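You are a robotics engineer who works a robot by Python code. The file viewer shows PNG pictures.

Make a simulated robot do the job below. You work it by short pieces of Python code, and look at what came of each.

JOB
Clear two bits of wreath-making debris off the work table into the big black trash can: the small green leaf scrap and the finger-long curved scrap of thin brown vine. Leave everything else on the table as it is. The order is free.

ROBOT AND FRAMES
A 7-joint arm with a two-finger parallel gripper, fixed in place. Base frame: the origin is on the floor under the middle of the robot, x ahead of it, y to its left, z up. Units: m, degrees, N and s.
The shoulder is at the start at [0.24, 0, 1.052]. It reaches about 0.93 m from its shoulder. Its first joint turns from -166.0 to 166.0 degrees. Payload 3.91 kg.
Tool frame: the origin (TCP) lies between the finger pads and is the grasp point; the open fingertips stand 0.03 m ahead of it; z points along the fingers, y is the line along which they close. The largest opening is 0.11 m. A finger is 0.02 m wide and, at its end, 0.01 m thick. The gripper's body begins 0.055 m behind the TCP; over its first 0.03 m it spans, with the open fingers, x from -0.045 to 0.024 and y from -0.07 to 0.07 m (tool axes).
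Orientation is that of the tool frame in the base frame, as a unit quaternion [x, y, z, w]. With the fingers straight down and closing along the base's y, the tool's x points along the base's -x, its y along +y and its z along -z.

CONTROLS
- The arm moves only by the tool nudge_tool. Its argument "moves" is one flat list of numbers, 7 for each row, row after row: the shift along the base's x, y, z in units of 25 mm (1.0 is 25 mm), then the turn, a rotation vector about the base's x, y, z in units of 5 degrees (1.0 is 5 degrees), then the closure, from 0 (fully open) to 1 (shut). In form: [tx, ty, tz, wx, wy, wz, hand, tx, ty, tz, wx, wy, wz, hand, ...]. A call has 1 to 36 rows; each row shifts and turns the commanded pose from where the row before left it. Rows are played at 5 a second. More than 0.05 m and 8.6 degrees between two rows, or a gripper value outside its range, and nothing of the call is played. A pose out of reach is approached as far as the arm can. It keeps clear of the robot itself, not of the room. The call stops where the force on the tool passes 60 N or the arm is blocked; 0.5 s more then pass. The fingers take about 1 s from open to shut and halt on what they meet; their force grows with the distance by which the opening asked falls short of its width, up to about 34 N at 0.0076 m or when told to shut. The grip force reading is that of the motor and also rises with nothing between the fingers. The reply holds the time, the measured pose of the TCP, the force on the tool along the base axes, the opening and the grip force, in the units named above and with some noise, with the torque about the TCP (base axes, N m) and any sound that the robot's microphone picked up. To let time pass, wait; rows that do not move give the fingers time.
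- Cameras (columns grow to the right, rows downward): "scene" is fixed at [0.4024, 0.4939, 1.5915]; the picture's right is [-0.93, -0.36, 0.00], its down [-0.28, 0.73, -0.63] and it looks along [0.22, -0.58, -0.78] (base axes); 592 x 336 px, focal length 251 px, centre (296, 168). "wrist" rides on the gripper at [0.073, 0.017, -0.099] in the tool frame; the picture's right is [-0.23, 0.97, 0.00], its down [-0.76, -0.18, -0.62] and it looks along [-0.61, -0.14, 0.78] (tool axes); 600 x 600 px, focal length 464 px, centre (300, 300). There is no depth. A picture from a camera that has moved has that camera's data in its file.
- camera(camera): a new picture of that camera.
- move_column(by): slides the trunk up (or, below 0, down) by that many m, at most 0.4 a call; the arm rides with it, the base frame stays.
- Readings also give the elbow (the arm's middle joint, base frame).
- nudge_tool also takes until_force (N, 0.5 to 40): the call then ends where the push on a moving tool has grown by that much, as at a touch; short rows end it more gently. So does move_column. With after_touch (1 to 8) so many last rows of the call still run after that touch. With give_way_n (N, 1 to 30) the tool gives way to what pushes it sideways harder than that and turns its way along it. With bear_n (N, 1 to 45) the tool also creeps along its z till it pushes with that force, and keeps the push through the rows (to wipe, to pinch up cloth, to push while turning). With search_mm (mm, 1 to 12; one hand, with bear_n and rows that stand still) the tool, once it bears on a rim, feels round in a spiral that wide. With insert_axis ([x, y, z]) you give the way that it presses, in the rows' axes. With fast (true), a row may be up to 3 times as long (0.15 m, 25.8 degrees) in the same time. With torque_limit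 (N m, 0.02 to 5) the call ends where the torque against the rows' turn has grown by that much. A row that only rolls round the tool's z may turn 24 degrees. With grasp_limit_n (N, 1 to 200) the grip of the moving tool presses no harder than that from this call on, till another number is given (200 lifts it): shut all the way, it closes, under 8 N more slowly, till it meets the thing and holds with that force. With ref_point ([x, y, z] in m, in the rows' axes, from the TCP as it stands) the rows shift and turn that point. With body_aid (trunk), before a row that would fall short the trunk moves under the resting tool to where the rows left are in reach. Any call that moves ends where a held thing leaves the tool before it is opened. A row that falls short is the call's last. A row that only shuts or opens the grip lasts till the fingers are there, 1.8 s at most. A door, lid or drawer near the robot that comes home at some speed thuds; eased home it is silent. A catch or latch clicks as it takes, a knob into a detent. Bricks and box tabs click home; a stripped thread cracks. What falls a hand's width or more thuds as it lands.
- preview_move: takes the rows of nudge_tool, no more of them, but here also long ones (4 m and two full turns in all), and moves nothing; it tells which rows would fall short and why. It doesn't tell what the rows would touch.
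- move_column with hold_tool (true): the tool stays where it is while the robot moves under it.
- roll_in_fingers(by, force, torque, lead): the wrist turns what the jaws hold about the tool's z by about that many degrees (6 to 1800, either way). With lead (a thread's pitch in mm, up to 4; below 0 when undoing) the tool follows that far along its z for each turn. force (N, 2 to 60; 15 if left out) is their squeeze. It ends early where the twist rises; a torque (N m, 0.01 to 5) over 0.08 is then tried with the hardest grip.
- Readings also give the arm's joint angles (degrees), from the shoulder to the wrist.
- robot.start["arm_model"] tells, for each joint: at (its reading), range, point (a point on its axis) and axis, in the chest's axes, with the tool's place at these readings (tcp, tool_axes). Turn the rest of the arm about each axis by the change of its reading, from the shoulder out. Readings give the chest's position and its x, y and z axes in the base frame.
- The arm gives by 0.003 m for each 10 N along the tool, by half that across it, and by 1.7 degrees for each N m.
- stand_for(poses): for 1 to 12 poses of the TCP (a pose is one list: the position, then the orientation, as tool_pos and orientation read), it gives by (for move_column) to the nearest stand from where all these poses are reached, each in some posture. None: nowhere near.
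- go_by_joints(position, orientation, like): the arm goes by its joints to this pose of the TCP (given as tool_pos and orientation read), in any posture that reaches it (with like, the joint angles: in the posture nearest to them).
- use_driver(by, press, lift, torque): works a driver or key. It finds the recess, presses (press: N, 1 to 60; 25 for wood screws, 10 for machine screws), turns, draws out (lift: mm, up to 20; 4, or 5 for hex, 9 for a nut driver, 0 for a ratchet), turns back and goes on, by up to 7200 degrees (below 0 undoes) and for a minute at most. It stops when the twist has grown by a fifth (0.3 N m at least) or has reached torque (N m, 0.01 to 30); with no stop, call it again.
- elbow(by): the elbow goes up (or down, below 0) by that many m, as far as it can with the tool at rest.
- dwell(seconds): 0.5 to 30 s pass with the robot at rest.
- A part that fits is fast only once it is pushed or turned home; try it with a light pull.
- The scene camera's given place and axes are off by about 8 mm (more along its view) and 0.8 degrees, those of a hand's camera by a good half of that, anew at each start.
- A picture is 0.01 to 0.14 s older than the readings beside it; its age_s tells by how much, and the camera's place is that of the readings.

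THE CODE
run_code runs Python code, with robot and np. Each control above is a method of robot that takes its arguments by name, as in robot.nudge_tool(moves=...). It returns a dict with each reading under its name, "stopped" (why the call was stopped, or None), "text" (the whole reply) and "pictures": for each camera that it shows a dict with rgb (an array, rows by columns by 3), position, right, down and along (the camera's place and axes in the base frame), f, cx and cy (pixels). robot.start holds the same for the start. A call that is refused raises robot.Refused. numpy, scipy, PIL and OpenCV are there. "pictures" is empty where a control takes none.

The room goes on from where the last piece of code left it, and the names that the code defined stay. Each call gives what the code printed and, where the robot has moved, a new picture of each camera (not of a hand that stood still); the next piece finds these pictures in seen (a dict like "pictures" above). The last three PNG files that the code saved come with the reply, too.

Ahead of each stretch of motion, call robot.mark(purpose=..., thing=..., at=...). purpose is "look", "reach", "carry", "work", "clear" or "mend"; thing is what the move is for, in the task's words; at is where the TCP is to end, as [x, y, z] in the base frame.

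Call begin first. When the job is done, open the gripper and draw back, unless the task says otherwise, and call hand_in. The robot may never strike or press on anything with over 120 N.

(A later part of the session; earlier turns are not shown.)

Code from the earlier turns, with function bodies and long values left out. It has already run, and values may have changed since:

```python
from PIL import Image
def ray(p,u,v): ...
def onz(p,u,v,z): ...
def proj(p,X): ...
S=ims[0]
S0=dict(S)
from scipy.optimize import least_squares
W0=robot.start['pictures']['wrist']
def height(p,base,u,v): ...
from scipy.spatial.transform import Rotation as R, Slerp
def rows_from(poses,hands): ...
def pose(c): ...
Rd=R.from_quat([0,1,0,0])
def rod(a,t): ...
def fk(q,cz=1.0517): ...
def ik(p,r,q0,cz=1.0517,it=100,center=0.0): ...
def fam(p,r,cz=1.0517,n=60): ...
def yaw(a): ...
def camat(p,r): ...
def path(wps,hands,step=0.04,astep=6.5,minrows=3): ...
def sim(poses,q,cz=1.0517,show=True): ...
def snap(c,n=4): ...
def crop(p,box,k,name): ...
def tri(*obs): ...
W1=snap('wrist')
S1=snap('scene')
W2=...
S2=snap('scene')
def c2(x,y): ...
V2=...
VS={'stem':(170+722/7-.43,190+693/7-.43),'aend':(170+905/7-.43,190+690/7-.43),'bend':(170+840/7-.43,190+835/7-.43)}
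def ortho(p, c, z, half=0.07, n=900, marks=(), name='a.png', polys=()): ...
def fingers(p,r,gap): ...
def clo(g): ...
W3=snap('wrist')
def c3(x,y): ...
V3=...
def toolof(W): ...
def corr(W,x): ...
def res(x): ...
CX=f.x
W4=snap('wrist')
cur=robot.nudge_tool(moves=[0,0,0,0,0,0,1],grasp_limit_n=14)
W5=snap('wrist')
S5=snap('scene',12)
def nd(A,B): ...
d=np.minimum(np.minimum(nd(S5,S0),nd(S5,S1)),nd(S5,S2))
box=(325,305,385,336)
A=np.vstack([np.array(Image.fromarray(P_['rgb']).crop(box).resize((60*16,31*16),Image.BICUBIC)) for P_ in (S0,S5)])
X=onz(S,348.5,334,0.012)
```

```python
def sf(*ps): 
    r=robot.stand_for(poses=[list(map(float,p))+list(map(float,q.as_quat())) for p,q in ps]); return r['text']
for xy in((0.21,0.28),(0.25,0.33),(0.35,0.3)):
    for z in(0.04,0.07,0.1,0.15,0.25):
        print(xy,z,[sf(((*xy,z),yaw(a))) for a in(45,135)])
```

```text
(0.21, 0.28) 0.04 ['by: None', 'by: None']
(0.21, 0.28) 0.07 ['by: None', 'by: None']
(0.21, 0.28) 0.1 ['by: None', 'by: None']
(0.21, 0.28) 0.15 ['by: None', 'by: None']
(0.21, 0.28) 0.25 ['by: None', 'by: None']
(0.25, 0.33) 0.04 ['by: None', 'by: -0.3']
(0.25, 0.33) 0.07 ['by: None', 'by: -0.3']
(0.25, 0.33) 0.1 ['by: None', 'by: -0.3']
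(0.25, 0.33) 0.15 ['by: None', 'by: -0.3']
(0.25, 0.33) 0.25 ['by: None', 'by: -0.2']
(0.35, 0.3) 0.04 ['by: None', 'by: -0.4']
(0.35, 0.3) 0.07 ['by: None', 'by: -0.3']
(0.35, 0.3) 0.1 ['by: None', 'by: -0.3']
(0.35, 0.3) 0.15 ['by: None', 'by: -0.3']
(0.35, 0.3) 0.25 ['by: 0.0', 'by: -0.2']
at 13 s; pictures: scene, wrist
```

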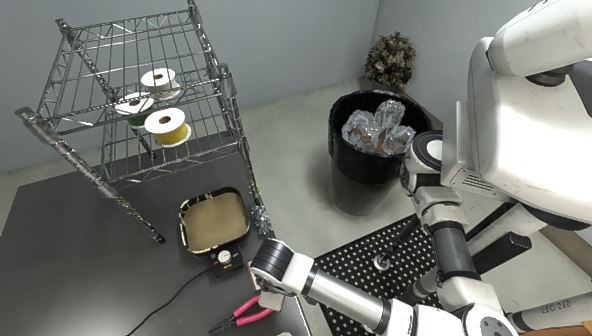

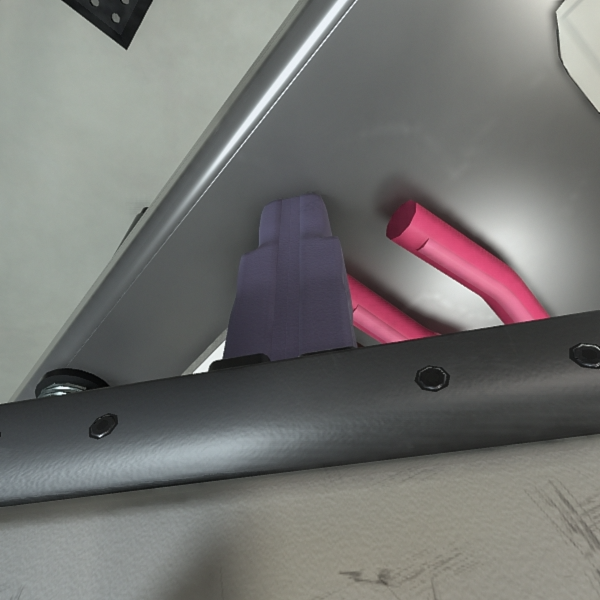

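```python
def c4(x,y): return (150+x/4-.375,50+y/4-.375)
V4={'stem':c4(615,908),'a1':c4(492,472),'a2':c4(340,278),'aend':c4(153,222),'b1':c4(621,587),'b2':c4(723,402),'bend':c4(910,193)}
Wc=[corr(W,CX) for W in(W0,W1,W2,W3,W4)]
VX={}
for k in V4:
    VX[k],e=tri((Wc[2],*V2[k]),(Wc[3],*V3[k]),(Wc[4],*V4[k]));print(k,VX[k],e)
ZT=0.887
print('post',onz(Wc[1],473,304,ZT),'leaf',onz(Wc[1],413,326,ZT+0.008))
E=[onz(Wc[1],370+20/7,260+556/7,ZT),onz(Wc[1],370+915/7,260+135/7,ZT),onz(Wc[2],*c2(0,645),ZT),onz(Wc[2],*c2(955,0),ZT),onz(Wc[4],*c4(0,845),ZT),onz(Wc[4],*c4(670,0),ZT)]
E=np.array(E);print(E)
e0=E.mean(0);et=np.linalg.svd(E-e0)[2][0];et*=np.sign(et[1]);en=np.array([et[1],-et[0],0]);print(e0,et,en,np.degrees(np.arctan2(en[1],en[0])),(E-e0)@en)
mc=tri((Wc[0],438,43),(Wc[1],316,19),(Wc[3],135,48),(Wc[4],127,49));print('matcorner',mc)
print('tableleg',tri((Wc[0],419,179),(Wc[1],268,161),(Wc[2],126,161)))
print('cab',tri((Wc[1],477,76),(Wc[2],311,61)), onz(Wc[1],477,76,0),onz(Wc[1],580,2,0),onz(Wc[2],311,61,0),onz(Wc[2],388,0,0))
post=onz(Wc[1],473,304,ZT)
obs=[(VX[k],VS[k]) for k in VS]+[(mc[0],(302,264.3)),(post,(257.5,202.5)),(onz(Wc[2],*c2(388,637),ZT+.006),(170+727/7-.43,190+650/7-.43)),(onz(Wc[2],*c2(98,820),ZT+.006),(170+660/7-.43,190+460/7-.43))]
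def scorr(Sx,x):
    d=dict(Sx);d['position']=S['position']+x[:3]
    for k in('right','down','along'): d[k]=R.from_rotvec(x[3:]).apply(S[k])
    return d
f=least_squares(lambda x:np.r_[x[:3]/0.007,np.degrees(x[3:])/0.6,np.concatenate([(proj(scorr(S,x),X)-uv)/0.7 for X,uv in obs])],np.zeros(6),x_scale=0.001);SX=f.x;print(SX,f.fun)
Sc=scorr(S,SX)
print('spot',onz(Sc,348,333.5,0.012),'foot1',onz(Sc,371,323,0.02),'foot2',onz(Sc,382,263,0.02),'foot3',onz(Sc,424,337,0.02))
print('leaf',onz(Sc,255,190,ZT+0.008),tri((Wc[1],413,326),(Sc,256,190)))
print('top',height(Sc,post,222,66),'shelf',height(Sc,post,244,152))
ortho(Wc[1],[0.69,0.12],ZT+0.005,half=0.07)
```

```text
stem [0.524  0.3638 0.8887] [0.0002, 0.0002, 0.0001]
a1 [0.4839 0.3585 0.8877] [0.0002, 0.0, 0.0002]
a2 [0.468  0.35   0.8892] [0.0001, 0.0001, 0.0]
aend [0.4633 0.3377 0.888 ] [0.0001, 0.0001, 0.0]
b1 [0.4927 0.3673 0.8901] [0.0001, 0.0001, 0.0001]
b2 [0.4785 0.3759 0.8909] [0.0004, 0.0001, 0.0003]
bend [0.4667 0.3896 0.8882] [0.0, 0.0, 0.0]
post [0.6744 0.1581 0.887 ] leaf [0.7031 0.1078 0.895 ]
[[0.7333 0.0776 0.887 ]
 [0.6435 0.1716 0.887 ]
 [0.5466 0.2752 0.887 ]
 [0.4154 0.4139 0.887 ]
 [0.5131 0.3111 0.887 ]
 [0.4534 0.3743 0.887 ]]
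[0.5509 0.2706 0.887 ] [-0.686   0.7276 -0.    ] [0.7276 0.686  0.    ] 43.31512433342125 [ 0.0003 -0.0006  0.     -0.0003  0.0003  0.0002]
matcorner (array([ 0.5776,  0.0114, -0.0021]), [0.0007, 0.0024, 0.0027, 0.0015])
tableleg (array([ 0.928 , -0.0593,  0.0014]), [0.0004, 0.0004, 0.0007])
cab (array([0.6043, 0.3583, 0.1572]), [0.0056, 0.0056]) [0.6363 0.4181 0.    ] [0.4561 0.5847 0.    ] [0.6297 0.3644 0.    ] [0.4927 0.5018 0.    ]
[ 0.0006 -0.0065 -0.0161  0.004  -0.0102  0.0159] [ 0.0802 -0.933  -2.2962  0.3801 -0.9756  1.5225  0.2752 -0.1255  0.0854
 -0.446   0.2967 -0.1838 -0.946  -0.4755  0.1527  2.5089 -0.4748 -0.9046
  0.1524  0.0307]
spot [0.2215 0.2575 0.012 ] foot1 [0.1212 0.1678 0.02  ] foot2 [ 0.1218 -0.1687  0.02  ] foot3 [-0.1432  0.1283  0.02  ]
leaf [0.7039 0.1174 0.895 ] (array([0.7062, 0.1111, 0.888 ]), [0.0022, 0.0022])
top [0.675  0.1586 1.3505] shelf [0.675  0.1586 1.1318]
at 13 s; pictures: a.png
```

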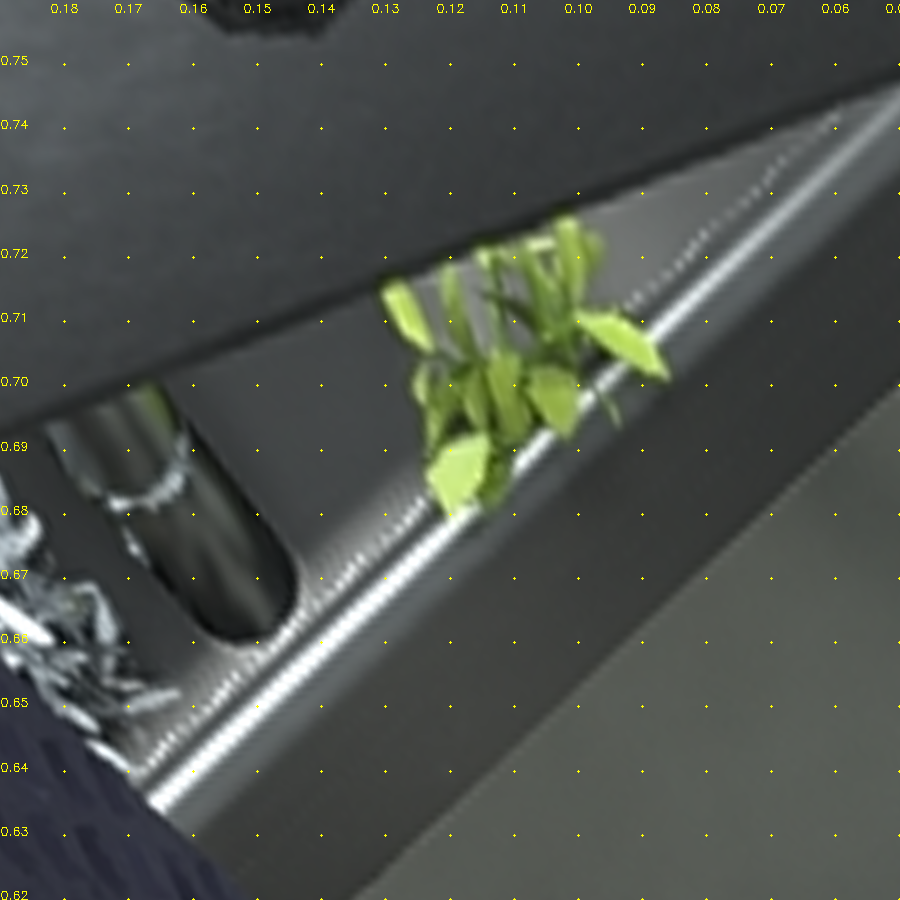

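```python
post=np.array([0.6735,0.157,ZT]); ez=np.array([0,0,1.])
def ori(a,t): return R.from_euler('z',a,degrees=True)*R.from_euler('y',-t,degrees=True)*Rd
def nt(X): X=np.array(X)-e0; return np.stack([X@en,X@et,X[...,2]+ZT],-1)
def sdbox(Q,lo,hi):
    d=np.maximum(np.array(lo)-Q,Q-np.array(hi)); return np.linalg.norm(np.maximum(d,0),axis=-1)+np.minimum(d.max(-1),0)
tp=nt(post)[1]
CAN=np.array([0.37,-0.635])
def room(X):
    Q=nt(X)
    return {'table':sdbox(Q,(-0.008,-0.55,0.82),(0.8,1.5,ZT)),'cab':sdbox(Q,(0.10,-0.02,0),(0.8,1.0,0.85)),
     'post':sdbox(Q,(0,tp-.012,ZT),(0.024,tp+.012,1.36)),'shelf':sdbox(Q,(-0.004,tp-.36,1.11),(0.33,tp+.015,1.36)),
     'can':np.maximum(np.linalg.norm(X[:,:2]-CAN,axis=1)-0.28,X[:,2]-0.72)}
GP=np.array([[x,y,z] for x in(-.05,0.024) for y in(-.07,-.035,0,.035,.07) for z in(-.055,-.085)]+[[-.07,y,z] for y in(-.03,.03) for z in(-.09,-.15)]+[[.095,y,z] for y in(0,.04) for z in(-.08,-.125)])
def body(q,cz):
    pts,T,_=fk(q,cz); L=[];rad=[]
    for a,b,r in((pts[1],pts[3],0.065),(pts[3],pts[5],0.058),(pts[5],pts[7]-T[:,2]*0.12,0.045)):
        for t in np.linspace(0,1,10): L.append(a+(b-a)*t);rad.append(r)
    L+=list(pts[7]+GP@T.T);rad+=[0]*len(GP)
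    return np.array(L),np.array(rad)
def clear(q,cz=1.0517):
    X,rad=body(q,cz); return {k:round(float((v-rad).min()),3) for k,v in room(X).items()}
cmd=(np.array([0.505,0.364,0.918]),yaw(7))
leaf=np.array([0.704,0.111,0.895]);print(nt(leaf),nt(post))
RL=ori(43.3,50)
wA=(np.array([0.600,0.018,1.0]),ori(43.3,33))
wps=[cmd,(np.array([0.501,0.355,0.965]),yaw(10)),(np.array([0.492,0.30,1.005]),yaw(18)),(np.array([0.50,0.17,1.02]),ori(32,3)),(np.array([0.545,0.06,1.015]),ori(41,18)),wA]
poses,h=path(wps,[1,1,0.8,0.5,0.45,0.45],step=0.035)
qs=sim(poses,cur['joint angles'],show=False)
for (p,r),q in zip(poses[1:],qs): print(p.round(3),q.round(0),clear(q))
gl=leaf-RL.apply([0,0,0.022])+ez*0.006
p2,h2=path([wA,(gl-RL.apply([0,0,0.05]),RL),(gl,RL)],[.5]*3,step=0.03)
for (p,r),q in zip(p2[1:],sim(p2,qs[-1],show=False)): print(p.round(3),q.round(0),clear(q))
rows=rows_from(poses,h)
print(robot.preview_move(moves=rows+rows_from(p2,h2))['text'],proj(camat(*wA),leaf))
```

```text
[ 0.0019 -0.2212  0.895 ] [ 0.0113 -0.1668  0.887 ]
[0.504 0.363 0.93 ] [-111.   95.   81.  113.   82.   96.  169.] {'table': 0.098, 'cab': 0.135, 'post': 0.168, 'shelf': 0.188, 'can': 0.303}
[0.502 0.36  0.953] [-111.   97.   78.  113.   79.   98.  167.] {'table': 0.121, 'cab': 0.158, 'post': 0.167, 'shelf': 0.179, 'can': 0.303}
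[0.498 0.343 0.981] [-111.   99.   75.  114.   75.  100.  162.] {'table': 0.149, 'cab': 0.186, 'post': 0.158, 'shelf': 0.161, 'can': 0.303}
[0.493 0.313 1.   ] [-112.  101.   72.  118.   72.  100.  154.] {'table': 0.168, 'cab': 0.208, 'post': 0.14, 'shelf': 0.139, 'can': 0.303}
[0.49  0.279 1.011] [-112.  103.   70.  123.   68.   99.  145.] {'table': 0.18, 'cab': 0.226, 'post': 0.12, 'shelf': 0.117, 'can': 0.303}
[0.49  0.245 1.017] [-112.  104.   67.  127.   66.   98.  136.] {'table': 0.187, 'cab': 0.242, 'post': 0.103, 'shelf': 0.099, 'can': 0.303}
[0.493 0.211 1.02 ] [-110.  106.   66.  131.   64.   95.  127.] {'table': 0.19, 'cab': 0.255, 'post': 0.09, 'shelf': 0.086, 'can': 0.303}
[0.499 0.176 1.02 ] [-108.  109.   65.  134.   62.   93.  118.] {'table': 0.193, 'cab': 0.268, 'post': 0.083, 'shelf': 0.08, 'can': 0.303}
[0.507 0.141 1.02 ] [-105.  112.   63.  137.   62.   88.  108.] {'table': 0.202, 'cab': 0.285, 'post': 0.084, 'shelf': 0.079, 'can': 0.303}
[0.518 0.107 1.019] [-101.  117.   62.  140.   63.   84.   98.] {'table': 0.212, 'cab': 0.301, 'post': 0.091, 'shelf': 0.086, 'can': 0.303}
[0.533 0.076 1.017] [-96. 122.  63. 142.  66.  80.  88.] {'table': 0.22, 'cab': 0.315, 'post': 0.104, 'shelf': 0.1, 'can': 0.303}
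[0.553 0.052 1.013] [-88. 124.  65. 142.  71.  81.  77.] {'table': 0.224, 'cab': 0.327, 'post': 0.116, 'shelf': 0.111, 'can': 0.303}
[0.575 0.033 1.007] [-78. 124.  69. 142.  79.  84.  68.] {'table': 0.224, 'cab': 0.335, 'post': 0.122, 'shelf': 0.118, 'can': 0.303}
[0.592 0.023 1.002] [-72. 124.  73. 141.  84.  87.  63.] {'table': 0.222, 'cab': 0.34, 'post': 0.125, 'shelf': 0.122, 'can': 0.303}
[0.6   0.018 1.   ] [-69. 124.  75. 141.  87.  88.  61.] {'table': 0.22, 'cab': 0.342, 'post': 0.126, 'shelf': 0.124, 'can': 0.303}
[0.607 0.024 0.995] [-69. 124.  77. 141.  90.  88.  60.] {'table': 0.213, 'cab': 0.335, 'post': 0.119, 'shelf': 0.119, 'can': 0.303}
[0.62  0.035 0.985] [-68. 124.  81. 141.  96.  87.  59.] {'table': 0.198, 'cab': 0.321, 'post': 0.106, 'shelf': 0.108, 'can': 0.303}
[0.639 0.052 0.97 ] [-66. 124.  88. 141. 104.  87.  57.] {'table': 0.17, 'cab': 0.299, 'post': 0.087, 'shelf': 0.096, 'can': 0.303}
[0.658 0.068 0.953] [-64. 124.  95. 140. 113.  87.  54.] {'table': 0.139, 'cab': 0.278, 'post': 0.069, 'shelf': 0.09, 'can': 0.303}
[0.675 0.084 0.935] [-63. 122. 100. 138. 120.  86.  54.] {'table': 0.109, 'cab': 0.253, 'post': 0.048, 'shelf': 0.086, 'can': 0.302}
[0.686 0.094 0.922] [-62. 121. 103. 137. 122.  84.  54.] {'table': 0.089, 'cab': 0.236, 'post': 0.033, 'shelf': 0.088, 'can': 0.303}
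[0.692 0.099 0.915] [-62. 120. 105. 136. 124.  84.  55.] {'table': 0.079, 'cab': 0.228, 'post': 0.025, 'shelf': 0.09, 'can': 0.303}
every row is in reach [317.5557 204.6043]
at 13 s; pictures: scene, wrist
```

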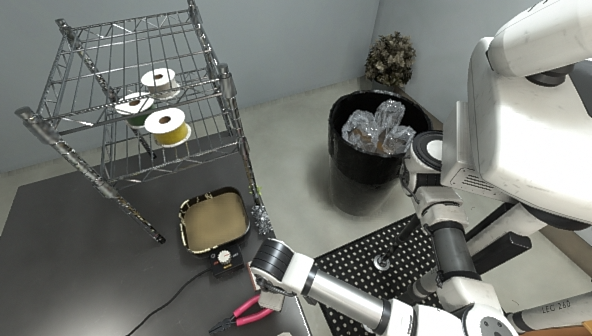

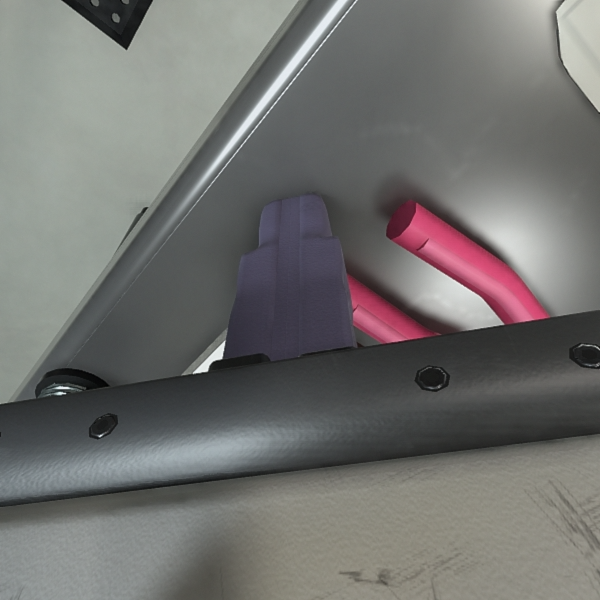

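```python
robot.mark(purpose='reach',thing='small green leaf scrap',at=[float(x) for x in gl])
cur=robot.nudge_tool(moves=rows); print(cur['text']); cmd=poses[-1]
W6=snap('wrist'); S6=snap('scene',10); crop(W6,(220,110,440,300),5,'a.png')
box=(325,305,385,336)
A=np.vstack([np.array(Image.fromarray(P_['rgb']).crop(box).resize((60*16,31*16),Image.BICUBIC)) for P_ in (S0,S6)])
Image.fromarray(((A/255.)**0.7*255).astype('uint8')).save('b.png')
```

```text
clock: 16.4
tool_pos: [0.6024, 0.0182, 0.9996]
orientation: [-0.353, 0.891, 0.105, 0.265]
ft_force: [0.3, -0.6, 0.1]
ft_torque: [-0.03, 0.02, 0.0]
finger_gap: 0.0591
grip_force: 0.0
joint angles: [-65.6, 113.2, 72.9, 140.4, 91.1, 99.0, 60.7]
elbow: [0.4076, 0.2847, 1.2006]
joints allow a turn about the tool's z of: [110.0, -230.0]
trunk travel left (down, up): [-0.566, 0.116]
chest position: [0.1395, 0.0018, 1.0507]
chest axes: [[1.0, -0.0001, 0.0], [0.0001, 1.0, -0.0002], [0.0, 0.0002, 1.0]]
at 16 s; pictures: scene, wrist, a.png, b.png
```

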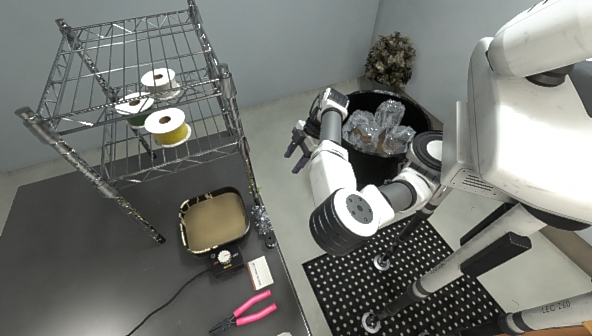

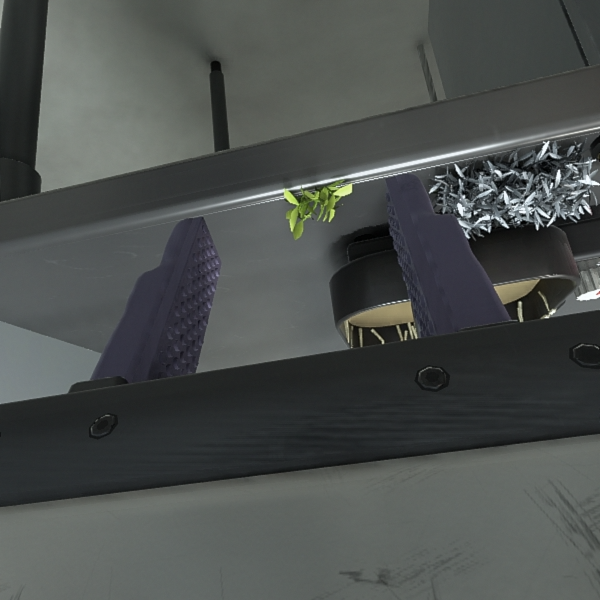

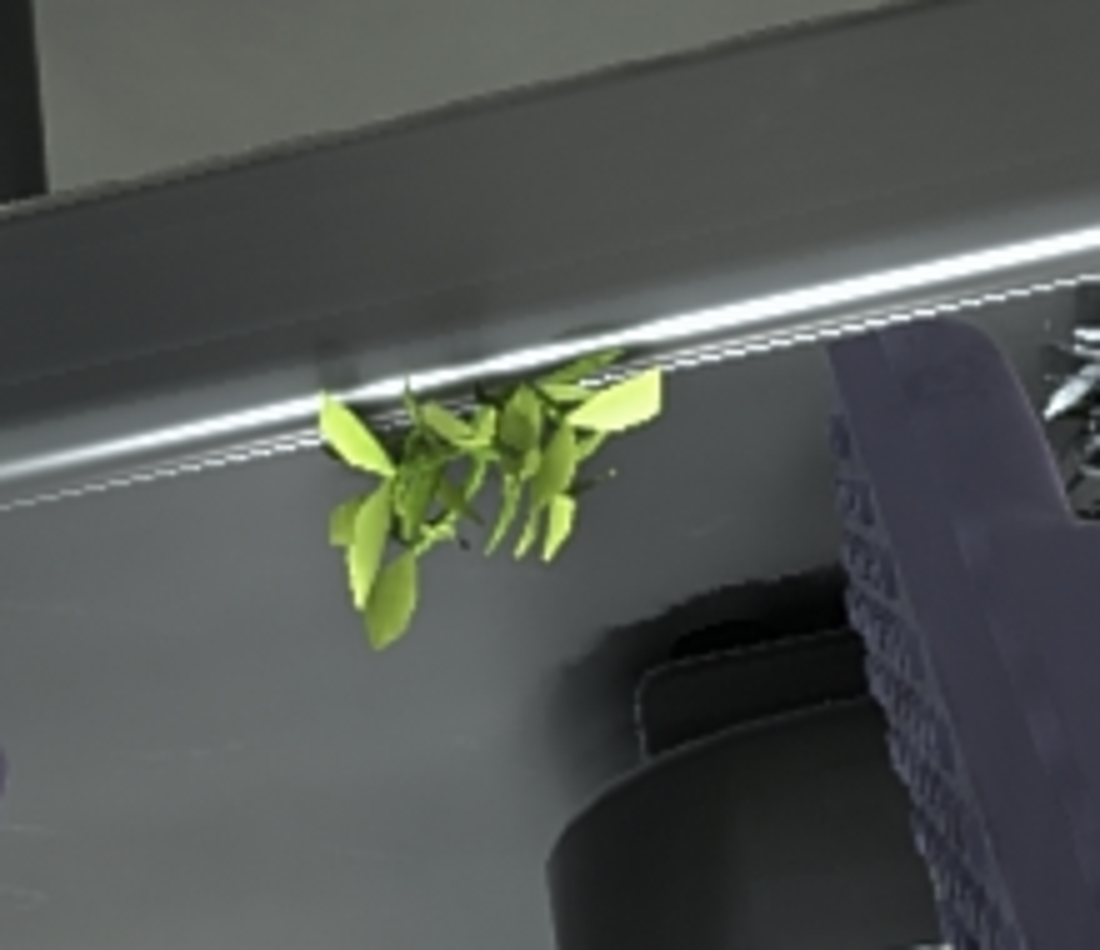

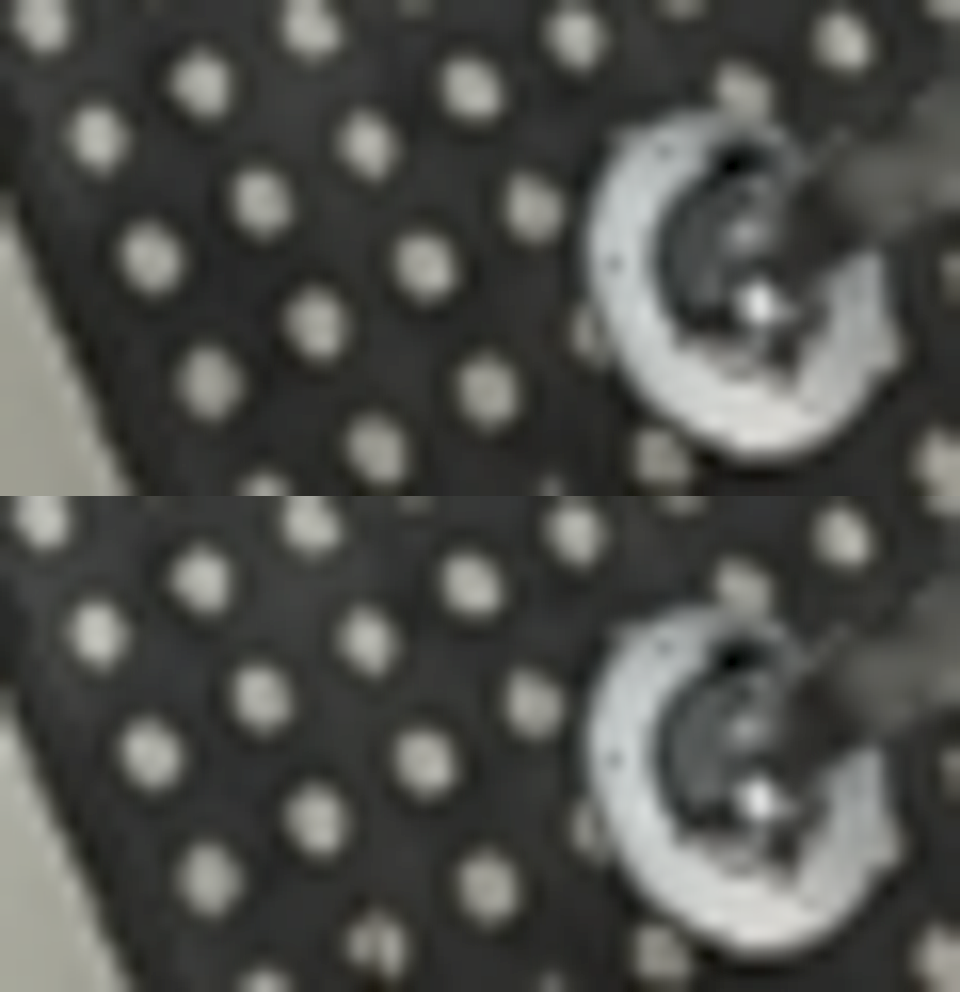

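```python
def cc(x0,y0,k): return lambda x,y:(x0+(x+.5)/k-.5,y0+(y+.5)/k-.5)
c1=cc(370,260,7);c6=cc(220,110,5)
W6c=corr(W6,CX)
LP={'Ltip':((148,420),(324,394)),'Lbase':((230,488),(393,474)),'Rtip':((448,330),(659,370)),'Rbase':((372,395),(566,418)),'spike':((220,388),(408,378)),'r2a':((400,478),(560,497)),'r2b':((432,537),(546,560)),'l3':((178,545),(331,535))}
for k,(a,b) in LP.items():
    X,e=tri((Wc[1],*c1(*a)),(W6c,*c6(*b)));print(k,nt(X),e)
print('edge',nt(onz(W6c,*c6(0,508),ZT)),nt(onz(W6c,*c6(1100,276),ZT)))
for z in(0.89,0.9,0.91): print(z,nt(onz(W6c,*c6(378,650),z)),[nt(onz(Sc,220+x/10-.45,150+y/10-.45,z))[:2] for x,y in((295,368),(305,427),(418,372),(403,442))])
```

```text
Ltip [-0.0174 -0.2371  0.892 ] [0.0003, 0.0003]
Lbase [-0.0049 -0.232   0.8972] [0.0004, 0.0004]
Rtip [-0.011  -0.1973  0.8941] [0.0002, 0.0002]
Rbase [-0.0088 -0.2095  0.8968] [0.0002, 0.0002]
spike [-0.017  -0.2268  0.8919] [0.0001, 0.0001]
r2a [ 0.0039 -0.2122  0.8999] [0.0, 0.0]
r2b [ 0.015  -0.2143  0.9017] [0.0016, 0.0016]
l3 [-0.0061 -0.2404  0.9045] [0.0004, 0.0004]
edge [ 0.0003 -0.284   0.887 ] [ 0.0004 -0.1433  0.887 ]
0.89 [ 0.0554 -0.2452  0.89  ] [array([ 0.0204, -0.2413]), array([ 0.0234, -0.2174]), array([-0.0171, -0.2246]), array([-0.0047, -0.1999])]
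0.9 [ 0.0355 -0.2422  0.9   ] [array([ 0.0207, -0.234 ]), array([ 0.0236, -0.2105]), array([-0.0162, -0.2175]), array([-0.0041, -0.1932])]
0.91 [ 0.0156 -0.2393  0.91  ] [array([ 0.021 , -0.2267]), array([ 0.0239, -0.2035]), array([-0.0154, -0.2105]), array([-0.0034, -0.1865])]
at 16 s; pictures: none, as the robot has not moved
```

```python
def tb(n,t,z): return e0+en*n+et*t+ez*(z-ZT)
for tilt in(85,80,75):
    RL=ori(43.3,tilt)
    gl=tb(0.011,-0.2195,0.8895)-RL.apply([0.01,0,0.03])
    pre=gl-en*0.045+ez*0.008
    poses,h=path([cmd,(pre,RL)],[.45,clo(0.056)],step=0.03,astep=7)
    p2,h2=path([(pre,RL),(gl,RL)],[clo(0.056)]*2,step=0.02)
    qs=sim(poses+p2[1:],cur['joint angles'],show=False)
    print(tilt,pre,gl,qs[-1].round(0),clear(qs[-1]),robot.preview_move(moves=rows_from(poses,h)+rows_from(p2,h2))['text'])
```

```text
85 [0.6556 0.0677 0.9101] [0.6884 0.0985 0.9021] [-31. 124. 142. 137. 145. 108.  22.] {'table': 0.067, 'cab': 0.22, 'post': 0.069, 'shelf': 0.067, 'can': 0.279} every row is in reach
80 [0.6565 0.0685 0.9126] [0.6892 0.0994 0.9046] [-42. 120. 131. 138. 148. 107.  31.] {'table': 0.067, 'cab': 0.222, 'post': 0.062, 'shelf': 0.086, 'can': 0.282} every row is in reach
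75 [0.6575 0.0695 0.9149] [0.6903 0.1003 0.9069] [-48. 118. 123. 138. 147. 105.  38.] {'table': 0.068, 'cab': 0.223, 'post': 0.056, 'shelf': 0.093, 'can': 0.287} every row is in reach
at 16 s; pictures: scene, wrist
```

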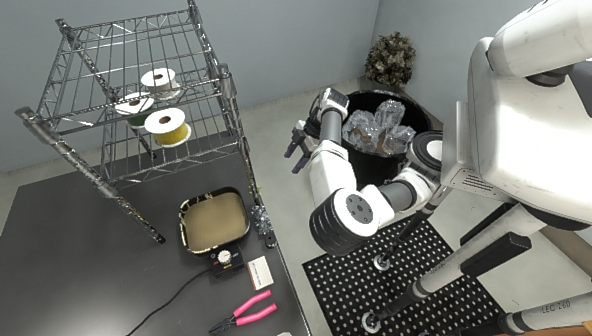

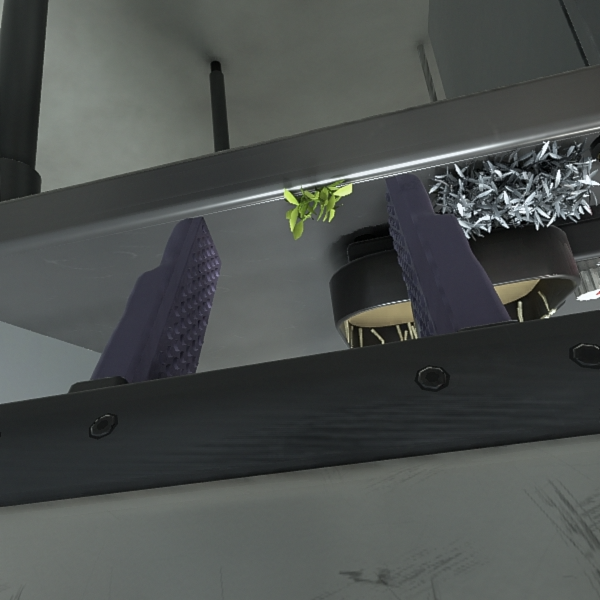

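```python
RL=ori(43.3,80)
gl=tb(0.011,-0.2195,0.8895)-RL.apply([0.01,0,0.03])
pre=gl-en*0.045+ez*0.010
poses,h=path([cmd,(pre,RL)],[clo(0.056)]*2,step=0.03,astep=7)
robot.mark(purpose='reach',thing='small green leaf scrap',at=[float(x) for x in gl])
cur=robot.nudge_tool(moves=rows_from(poses,h)); print(cur['text']); cmd=poses[-1]; print(cmd[0])
W7=snap('wrist'); S7=snap('scene',6); crop(W7,(150,100,490,360),4,'a.png'); crop(S7,(230,150,320,230),10,'b.png')
```

```text
clock: 18.7
tool_pos: [0.6575, 0.0667, 0.9143]
orientation: [-0.281, 0.712, 0.236, 0.599]
ft_force: [-0.4, -0.4, -0.2]
ft_torque: [0.0, 0.01, 0.0]
finger_gap: 0.0559
grip_force: 0.1
joint angles: [-39.8, 118.5, 126.5, 142.8, 143.9, 115.3, 30.2]
elbow: [0.513, 0.1862, 1.2045]
joints allow a turn about the tool's z of: [140.0, -200.0]
trunk travel left (down, up): [-0.566, 0.116]
chest position: [0.1402, 0.0014, 1.05]
chest axes: [[1.0, 0.0, -0.0001], [0.0, 1.0, 0.0], [0.0001, 0.0, 1.0]]
[0.6565 0.0685 0.9146]
at 19 s; pictures: scene, wrist, a.png, b.png
```

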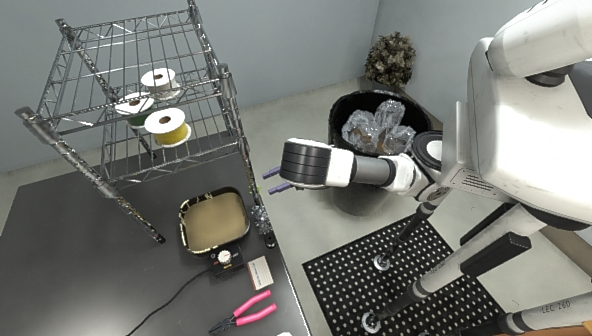

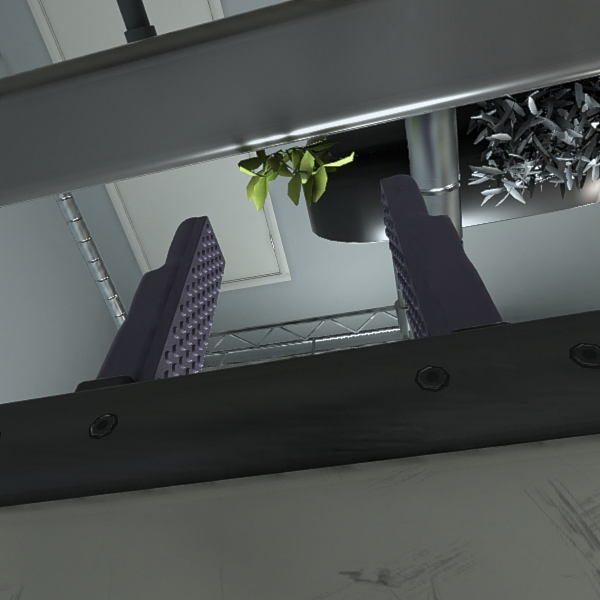

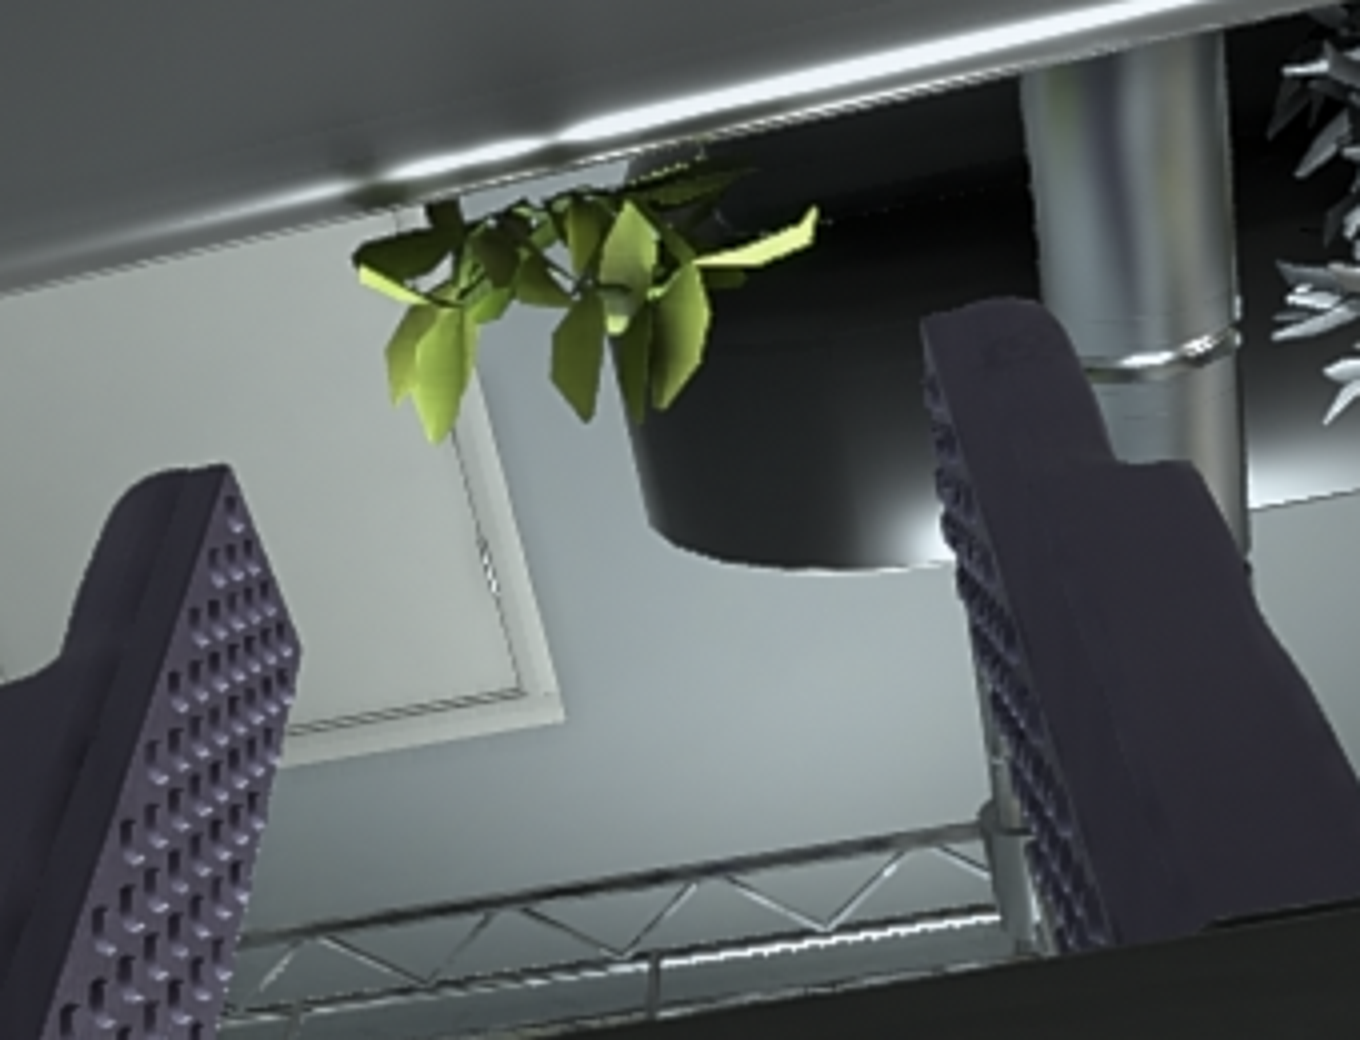

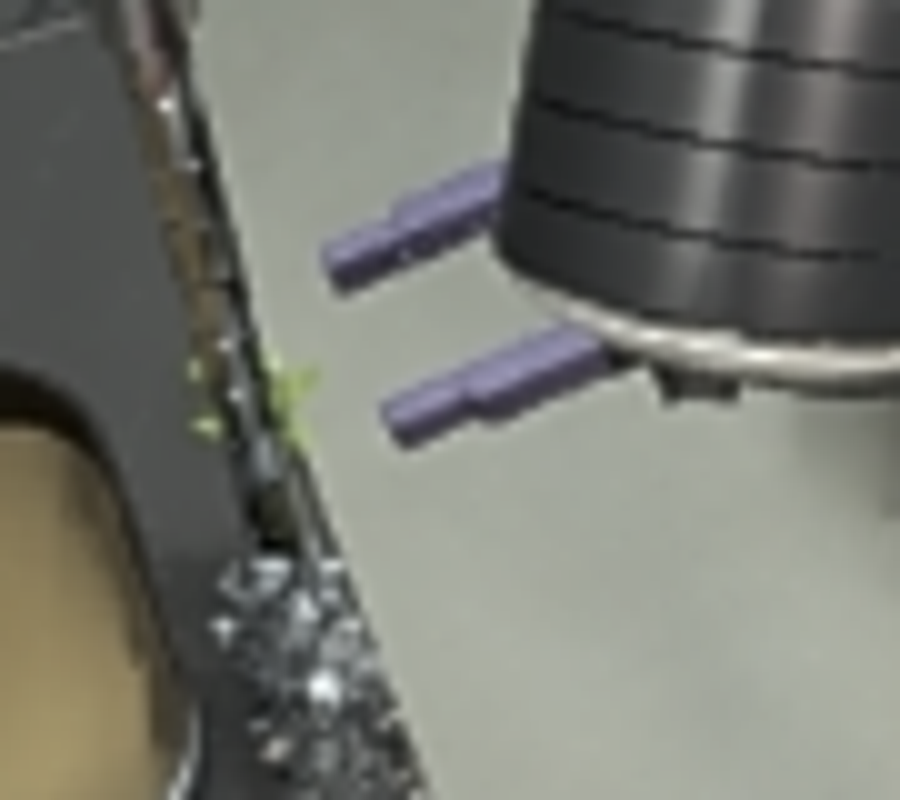

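```python
c7=cc(150,100,4);W7c=corr(W7,CX)
for k,uv in {'Ltip':(362,275),'Rtip':(815,210),'Rbase':(697,264)}.items():
    X,e=tri((Wc[1],*c1(*LP[k][0])),(W6c,*c6(*LP[k][1])),(W7c,*c7(*uv)));print(k,nt(X),e)
for k,a,b in(('l3',(331,540),(393,405)),('l4',(361,608),(437,443)),('r',(546,560),(660,408))):
    X,e=tri((W6c,*c6(*a)),(W7c,*c7(*b)));print(k,nt(X),e)
def onn(W,u,v,n):
    o,d=ray(W,u,v);return o+d*(n-(o-e0)@en)/(d@en)
print('post sides',nt(onn(W7c,*c7(1025,120),0.011)),nt(onn(W7c,*c7(1228,100),0.011)))
print('edge',nt(onn(W7c,*c7(0,295),0.0)),nt(onn(W7c,*c7(1020,72),0.0)))
print('leaf sides',nt(onn(W7c,*c7(353,260),0.0)),nt(onn(W7c,*c7(387,350),0.0)),nt(onn(W7c,*c7(818,210),-0.011)))
p,r=pose(cur);print('tcp',nt(p),'tip',nt(p+r.apply([0.01,0,0.03])))
ntip=nt(p+r.apply([0.01,0,0.0327]))[0]
print('fing',nt(onn(W7c,*c7(226,464),ntip)),nt(onn(W7c,*c7(921,322),ntip)),nt(onn(W7c,*c7(1060,320),ntip-0.004)),nt(onn(W7c,*c7(1192,463),ntip-0.022)))
```

```text
Ltip [-0.0147 -0.2379  0.8895] [0.0005, 0.0008, 0.0004]
Rtip [-0.0098 -0.1978  0.8931] [0.0006, 0.0005, 0.0009]
Rbase [-0.0079 -0.2097  0.896 ] [0.0002, 0.0003, 0.0002]
l3 [-0.004  -0.2408  0.9038] [0.0004, 0.0004]
l4 [ 0.0028 -0.2391  0.9102] [0.0003, 0.0003]
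r [-0.0004 -0.2156  0.9104] [0.0008, 0.0008]
post sides [ 0.011  -0.1775  0.8934] [ 0.011  -0.1587  0.8956]
edge [ 0.     -0.2764  0.8865] [ 0.     -0.1789  0.8872]
leaf sides [-0.     -0.2419  0.8905] [ 0.     -0.2411  0.8995] [-0.011  -0.1986  0.8929]
tcp [-0.0623 -0.2215  0.9143] tip [-0.0345 -0.2216  0.8993]
fing [-0.0318 -0.2497  0.8985] [-0.0318 -0.1926  0.8987] [-0.0358 -0.1826  0.8996] [-0.0538 -0.1774  0.906 ]
at 19 s; pictures: none, as the robot has not moved
```

```python
tgt=cmd[0]+en*0.045+et*0.001-ez*0.0097
poses,h=path([cmd,(cmd[0]+en*0.022+et*0.0007-ez*0.007,RL),(tgt,RL)],[clo(0.056)]*3,step=0.008)
cur=robot.nudge_tool(moves=rows_from(poses,h),until_force=3); print(cur['text']); cmd=poses[-1]; print(cmd[0],nt(pose(cur)[0]))
W8=snap('wrist'); S8=snap('scene',6); crop(W8,(150,100,490,360),4,'a.png'); crop(S8,(230,150,320,230),10,'b.png')
```

```text
clock: 21.2
tool_pos: [0.6887, 0.1007, 0.9047]
orientation: [-0.282, 0.712, 0.237, 0.597]
ft_force: [0.5, 0.8, 0.0]
ft_torque: [-0.02, -0.01, 0.01]
finger_gap: 0.0559
grip_force: 0.1
joint angles: [-42.7, 119.9, 129.8, 138.1, 148.6, 107.5, 32.4]
elbow: [0.4968, 0.1993, 1.2111]
joints allow a turn about the tool's z of: [140.0, -220.0]
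trunk travel left (down, up): [-0.566, 0.116]
chest position: [0.1401, 0.0014, 1.0501]
chest axes: [[1.0, 0.0, 0.0], [0.0, 1.0, -0.0001], [0.0, 0.0001, 1.0]]
[0.6886 0.1001 0.9049] [-0.0163 -0.2182  0.9047]
at 21 s; pictures: scene, wrist, a.png, b.png
```

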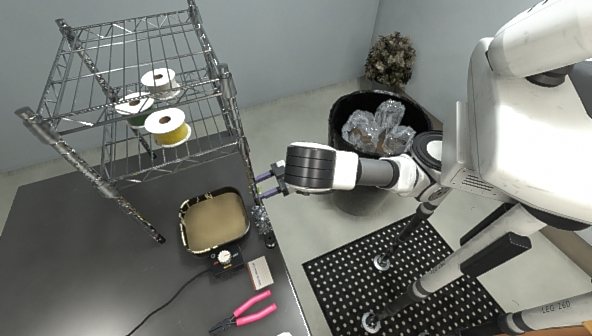

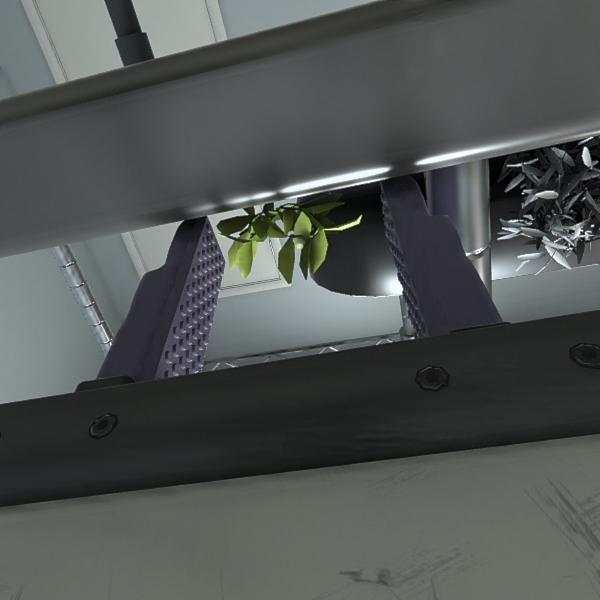

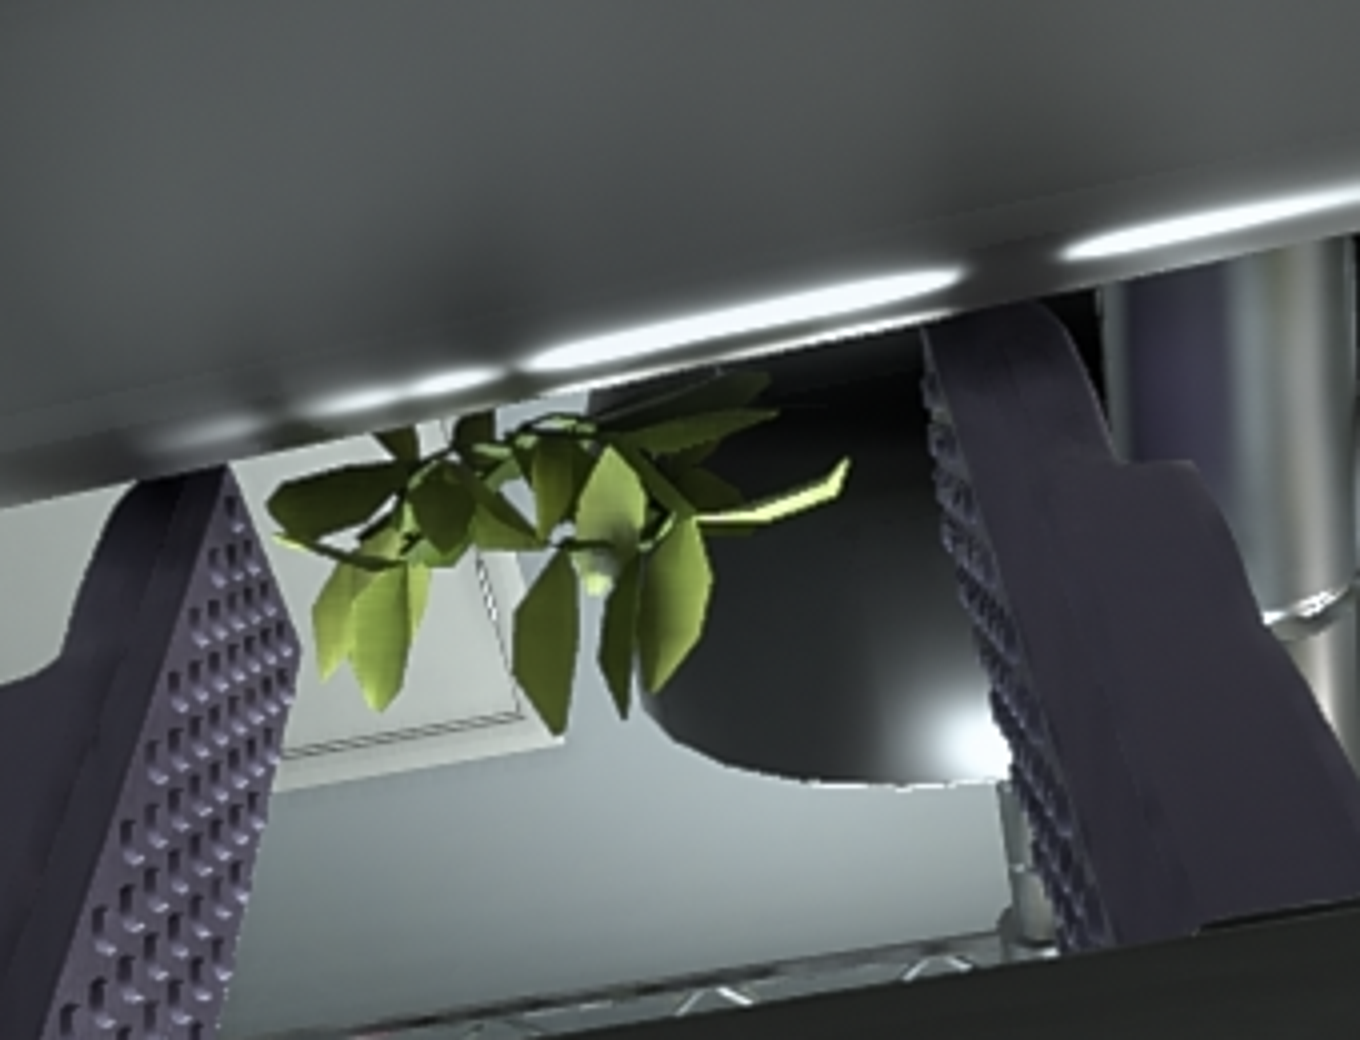

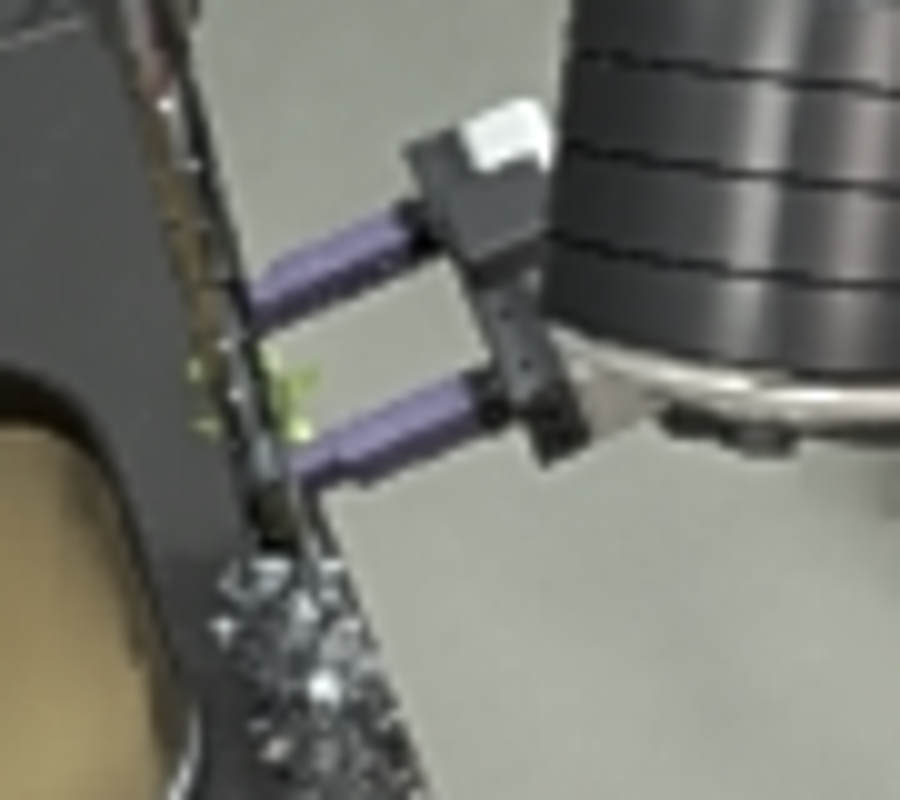

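```python
rows=[]
for g in(0.052,0.048,0.044,0.040,0.036): rows+=[0,0,0,0,0,0,clo(g)]
cur=robot.nudge_tool(moves=rows,grasp_limit_n=4); print(cur['text'])
W9=snap('wrist'); crop(W9,(150,100,490,360),4,'a.png')
```

```text
clock: 22.9
tool_pos: [0.6887, 0.1008, 0.9047]
orientation: [-0.282, 0.712, 0.237, 0.597]
ft_force: [-0.4, -0.1, 0.2]
mean force: [-0.13, -0.07, 0.11]
ft_torque: [-0.03, 0.01, 0.01]
finger_gap: 0.0352
grip_force: 0.0
joint angles: [-42.7, 119.9, 129.8, 138.1, 148.6, 107.5, 32.4]
elbow: [0.4968, 0.1993, 1.2111]
joints allow a turn about the tool's z of: [140.0, -220.0]
trunk travel left (down, up): [-0.566, 0.116]
chest position: [0.1401, 0.0014, 1.0501]
chest axes: [[1.0, 0.0, 0.0], [0.0, 1.0, 0.0], [0.0, 0.0, 1.0]]
at 23 s; pictures: scene, wrist, a.png
```

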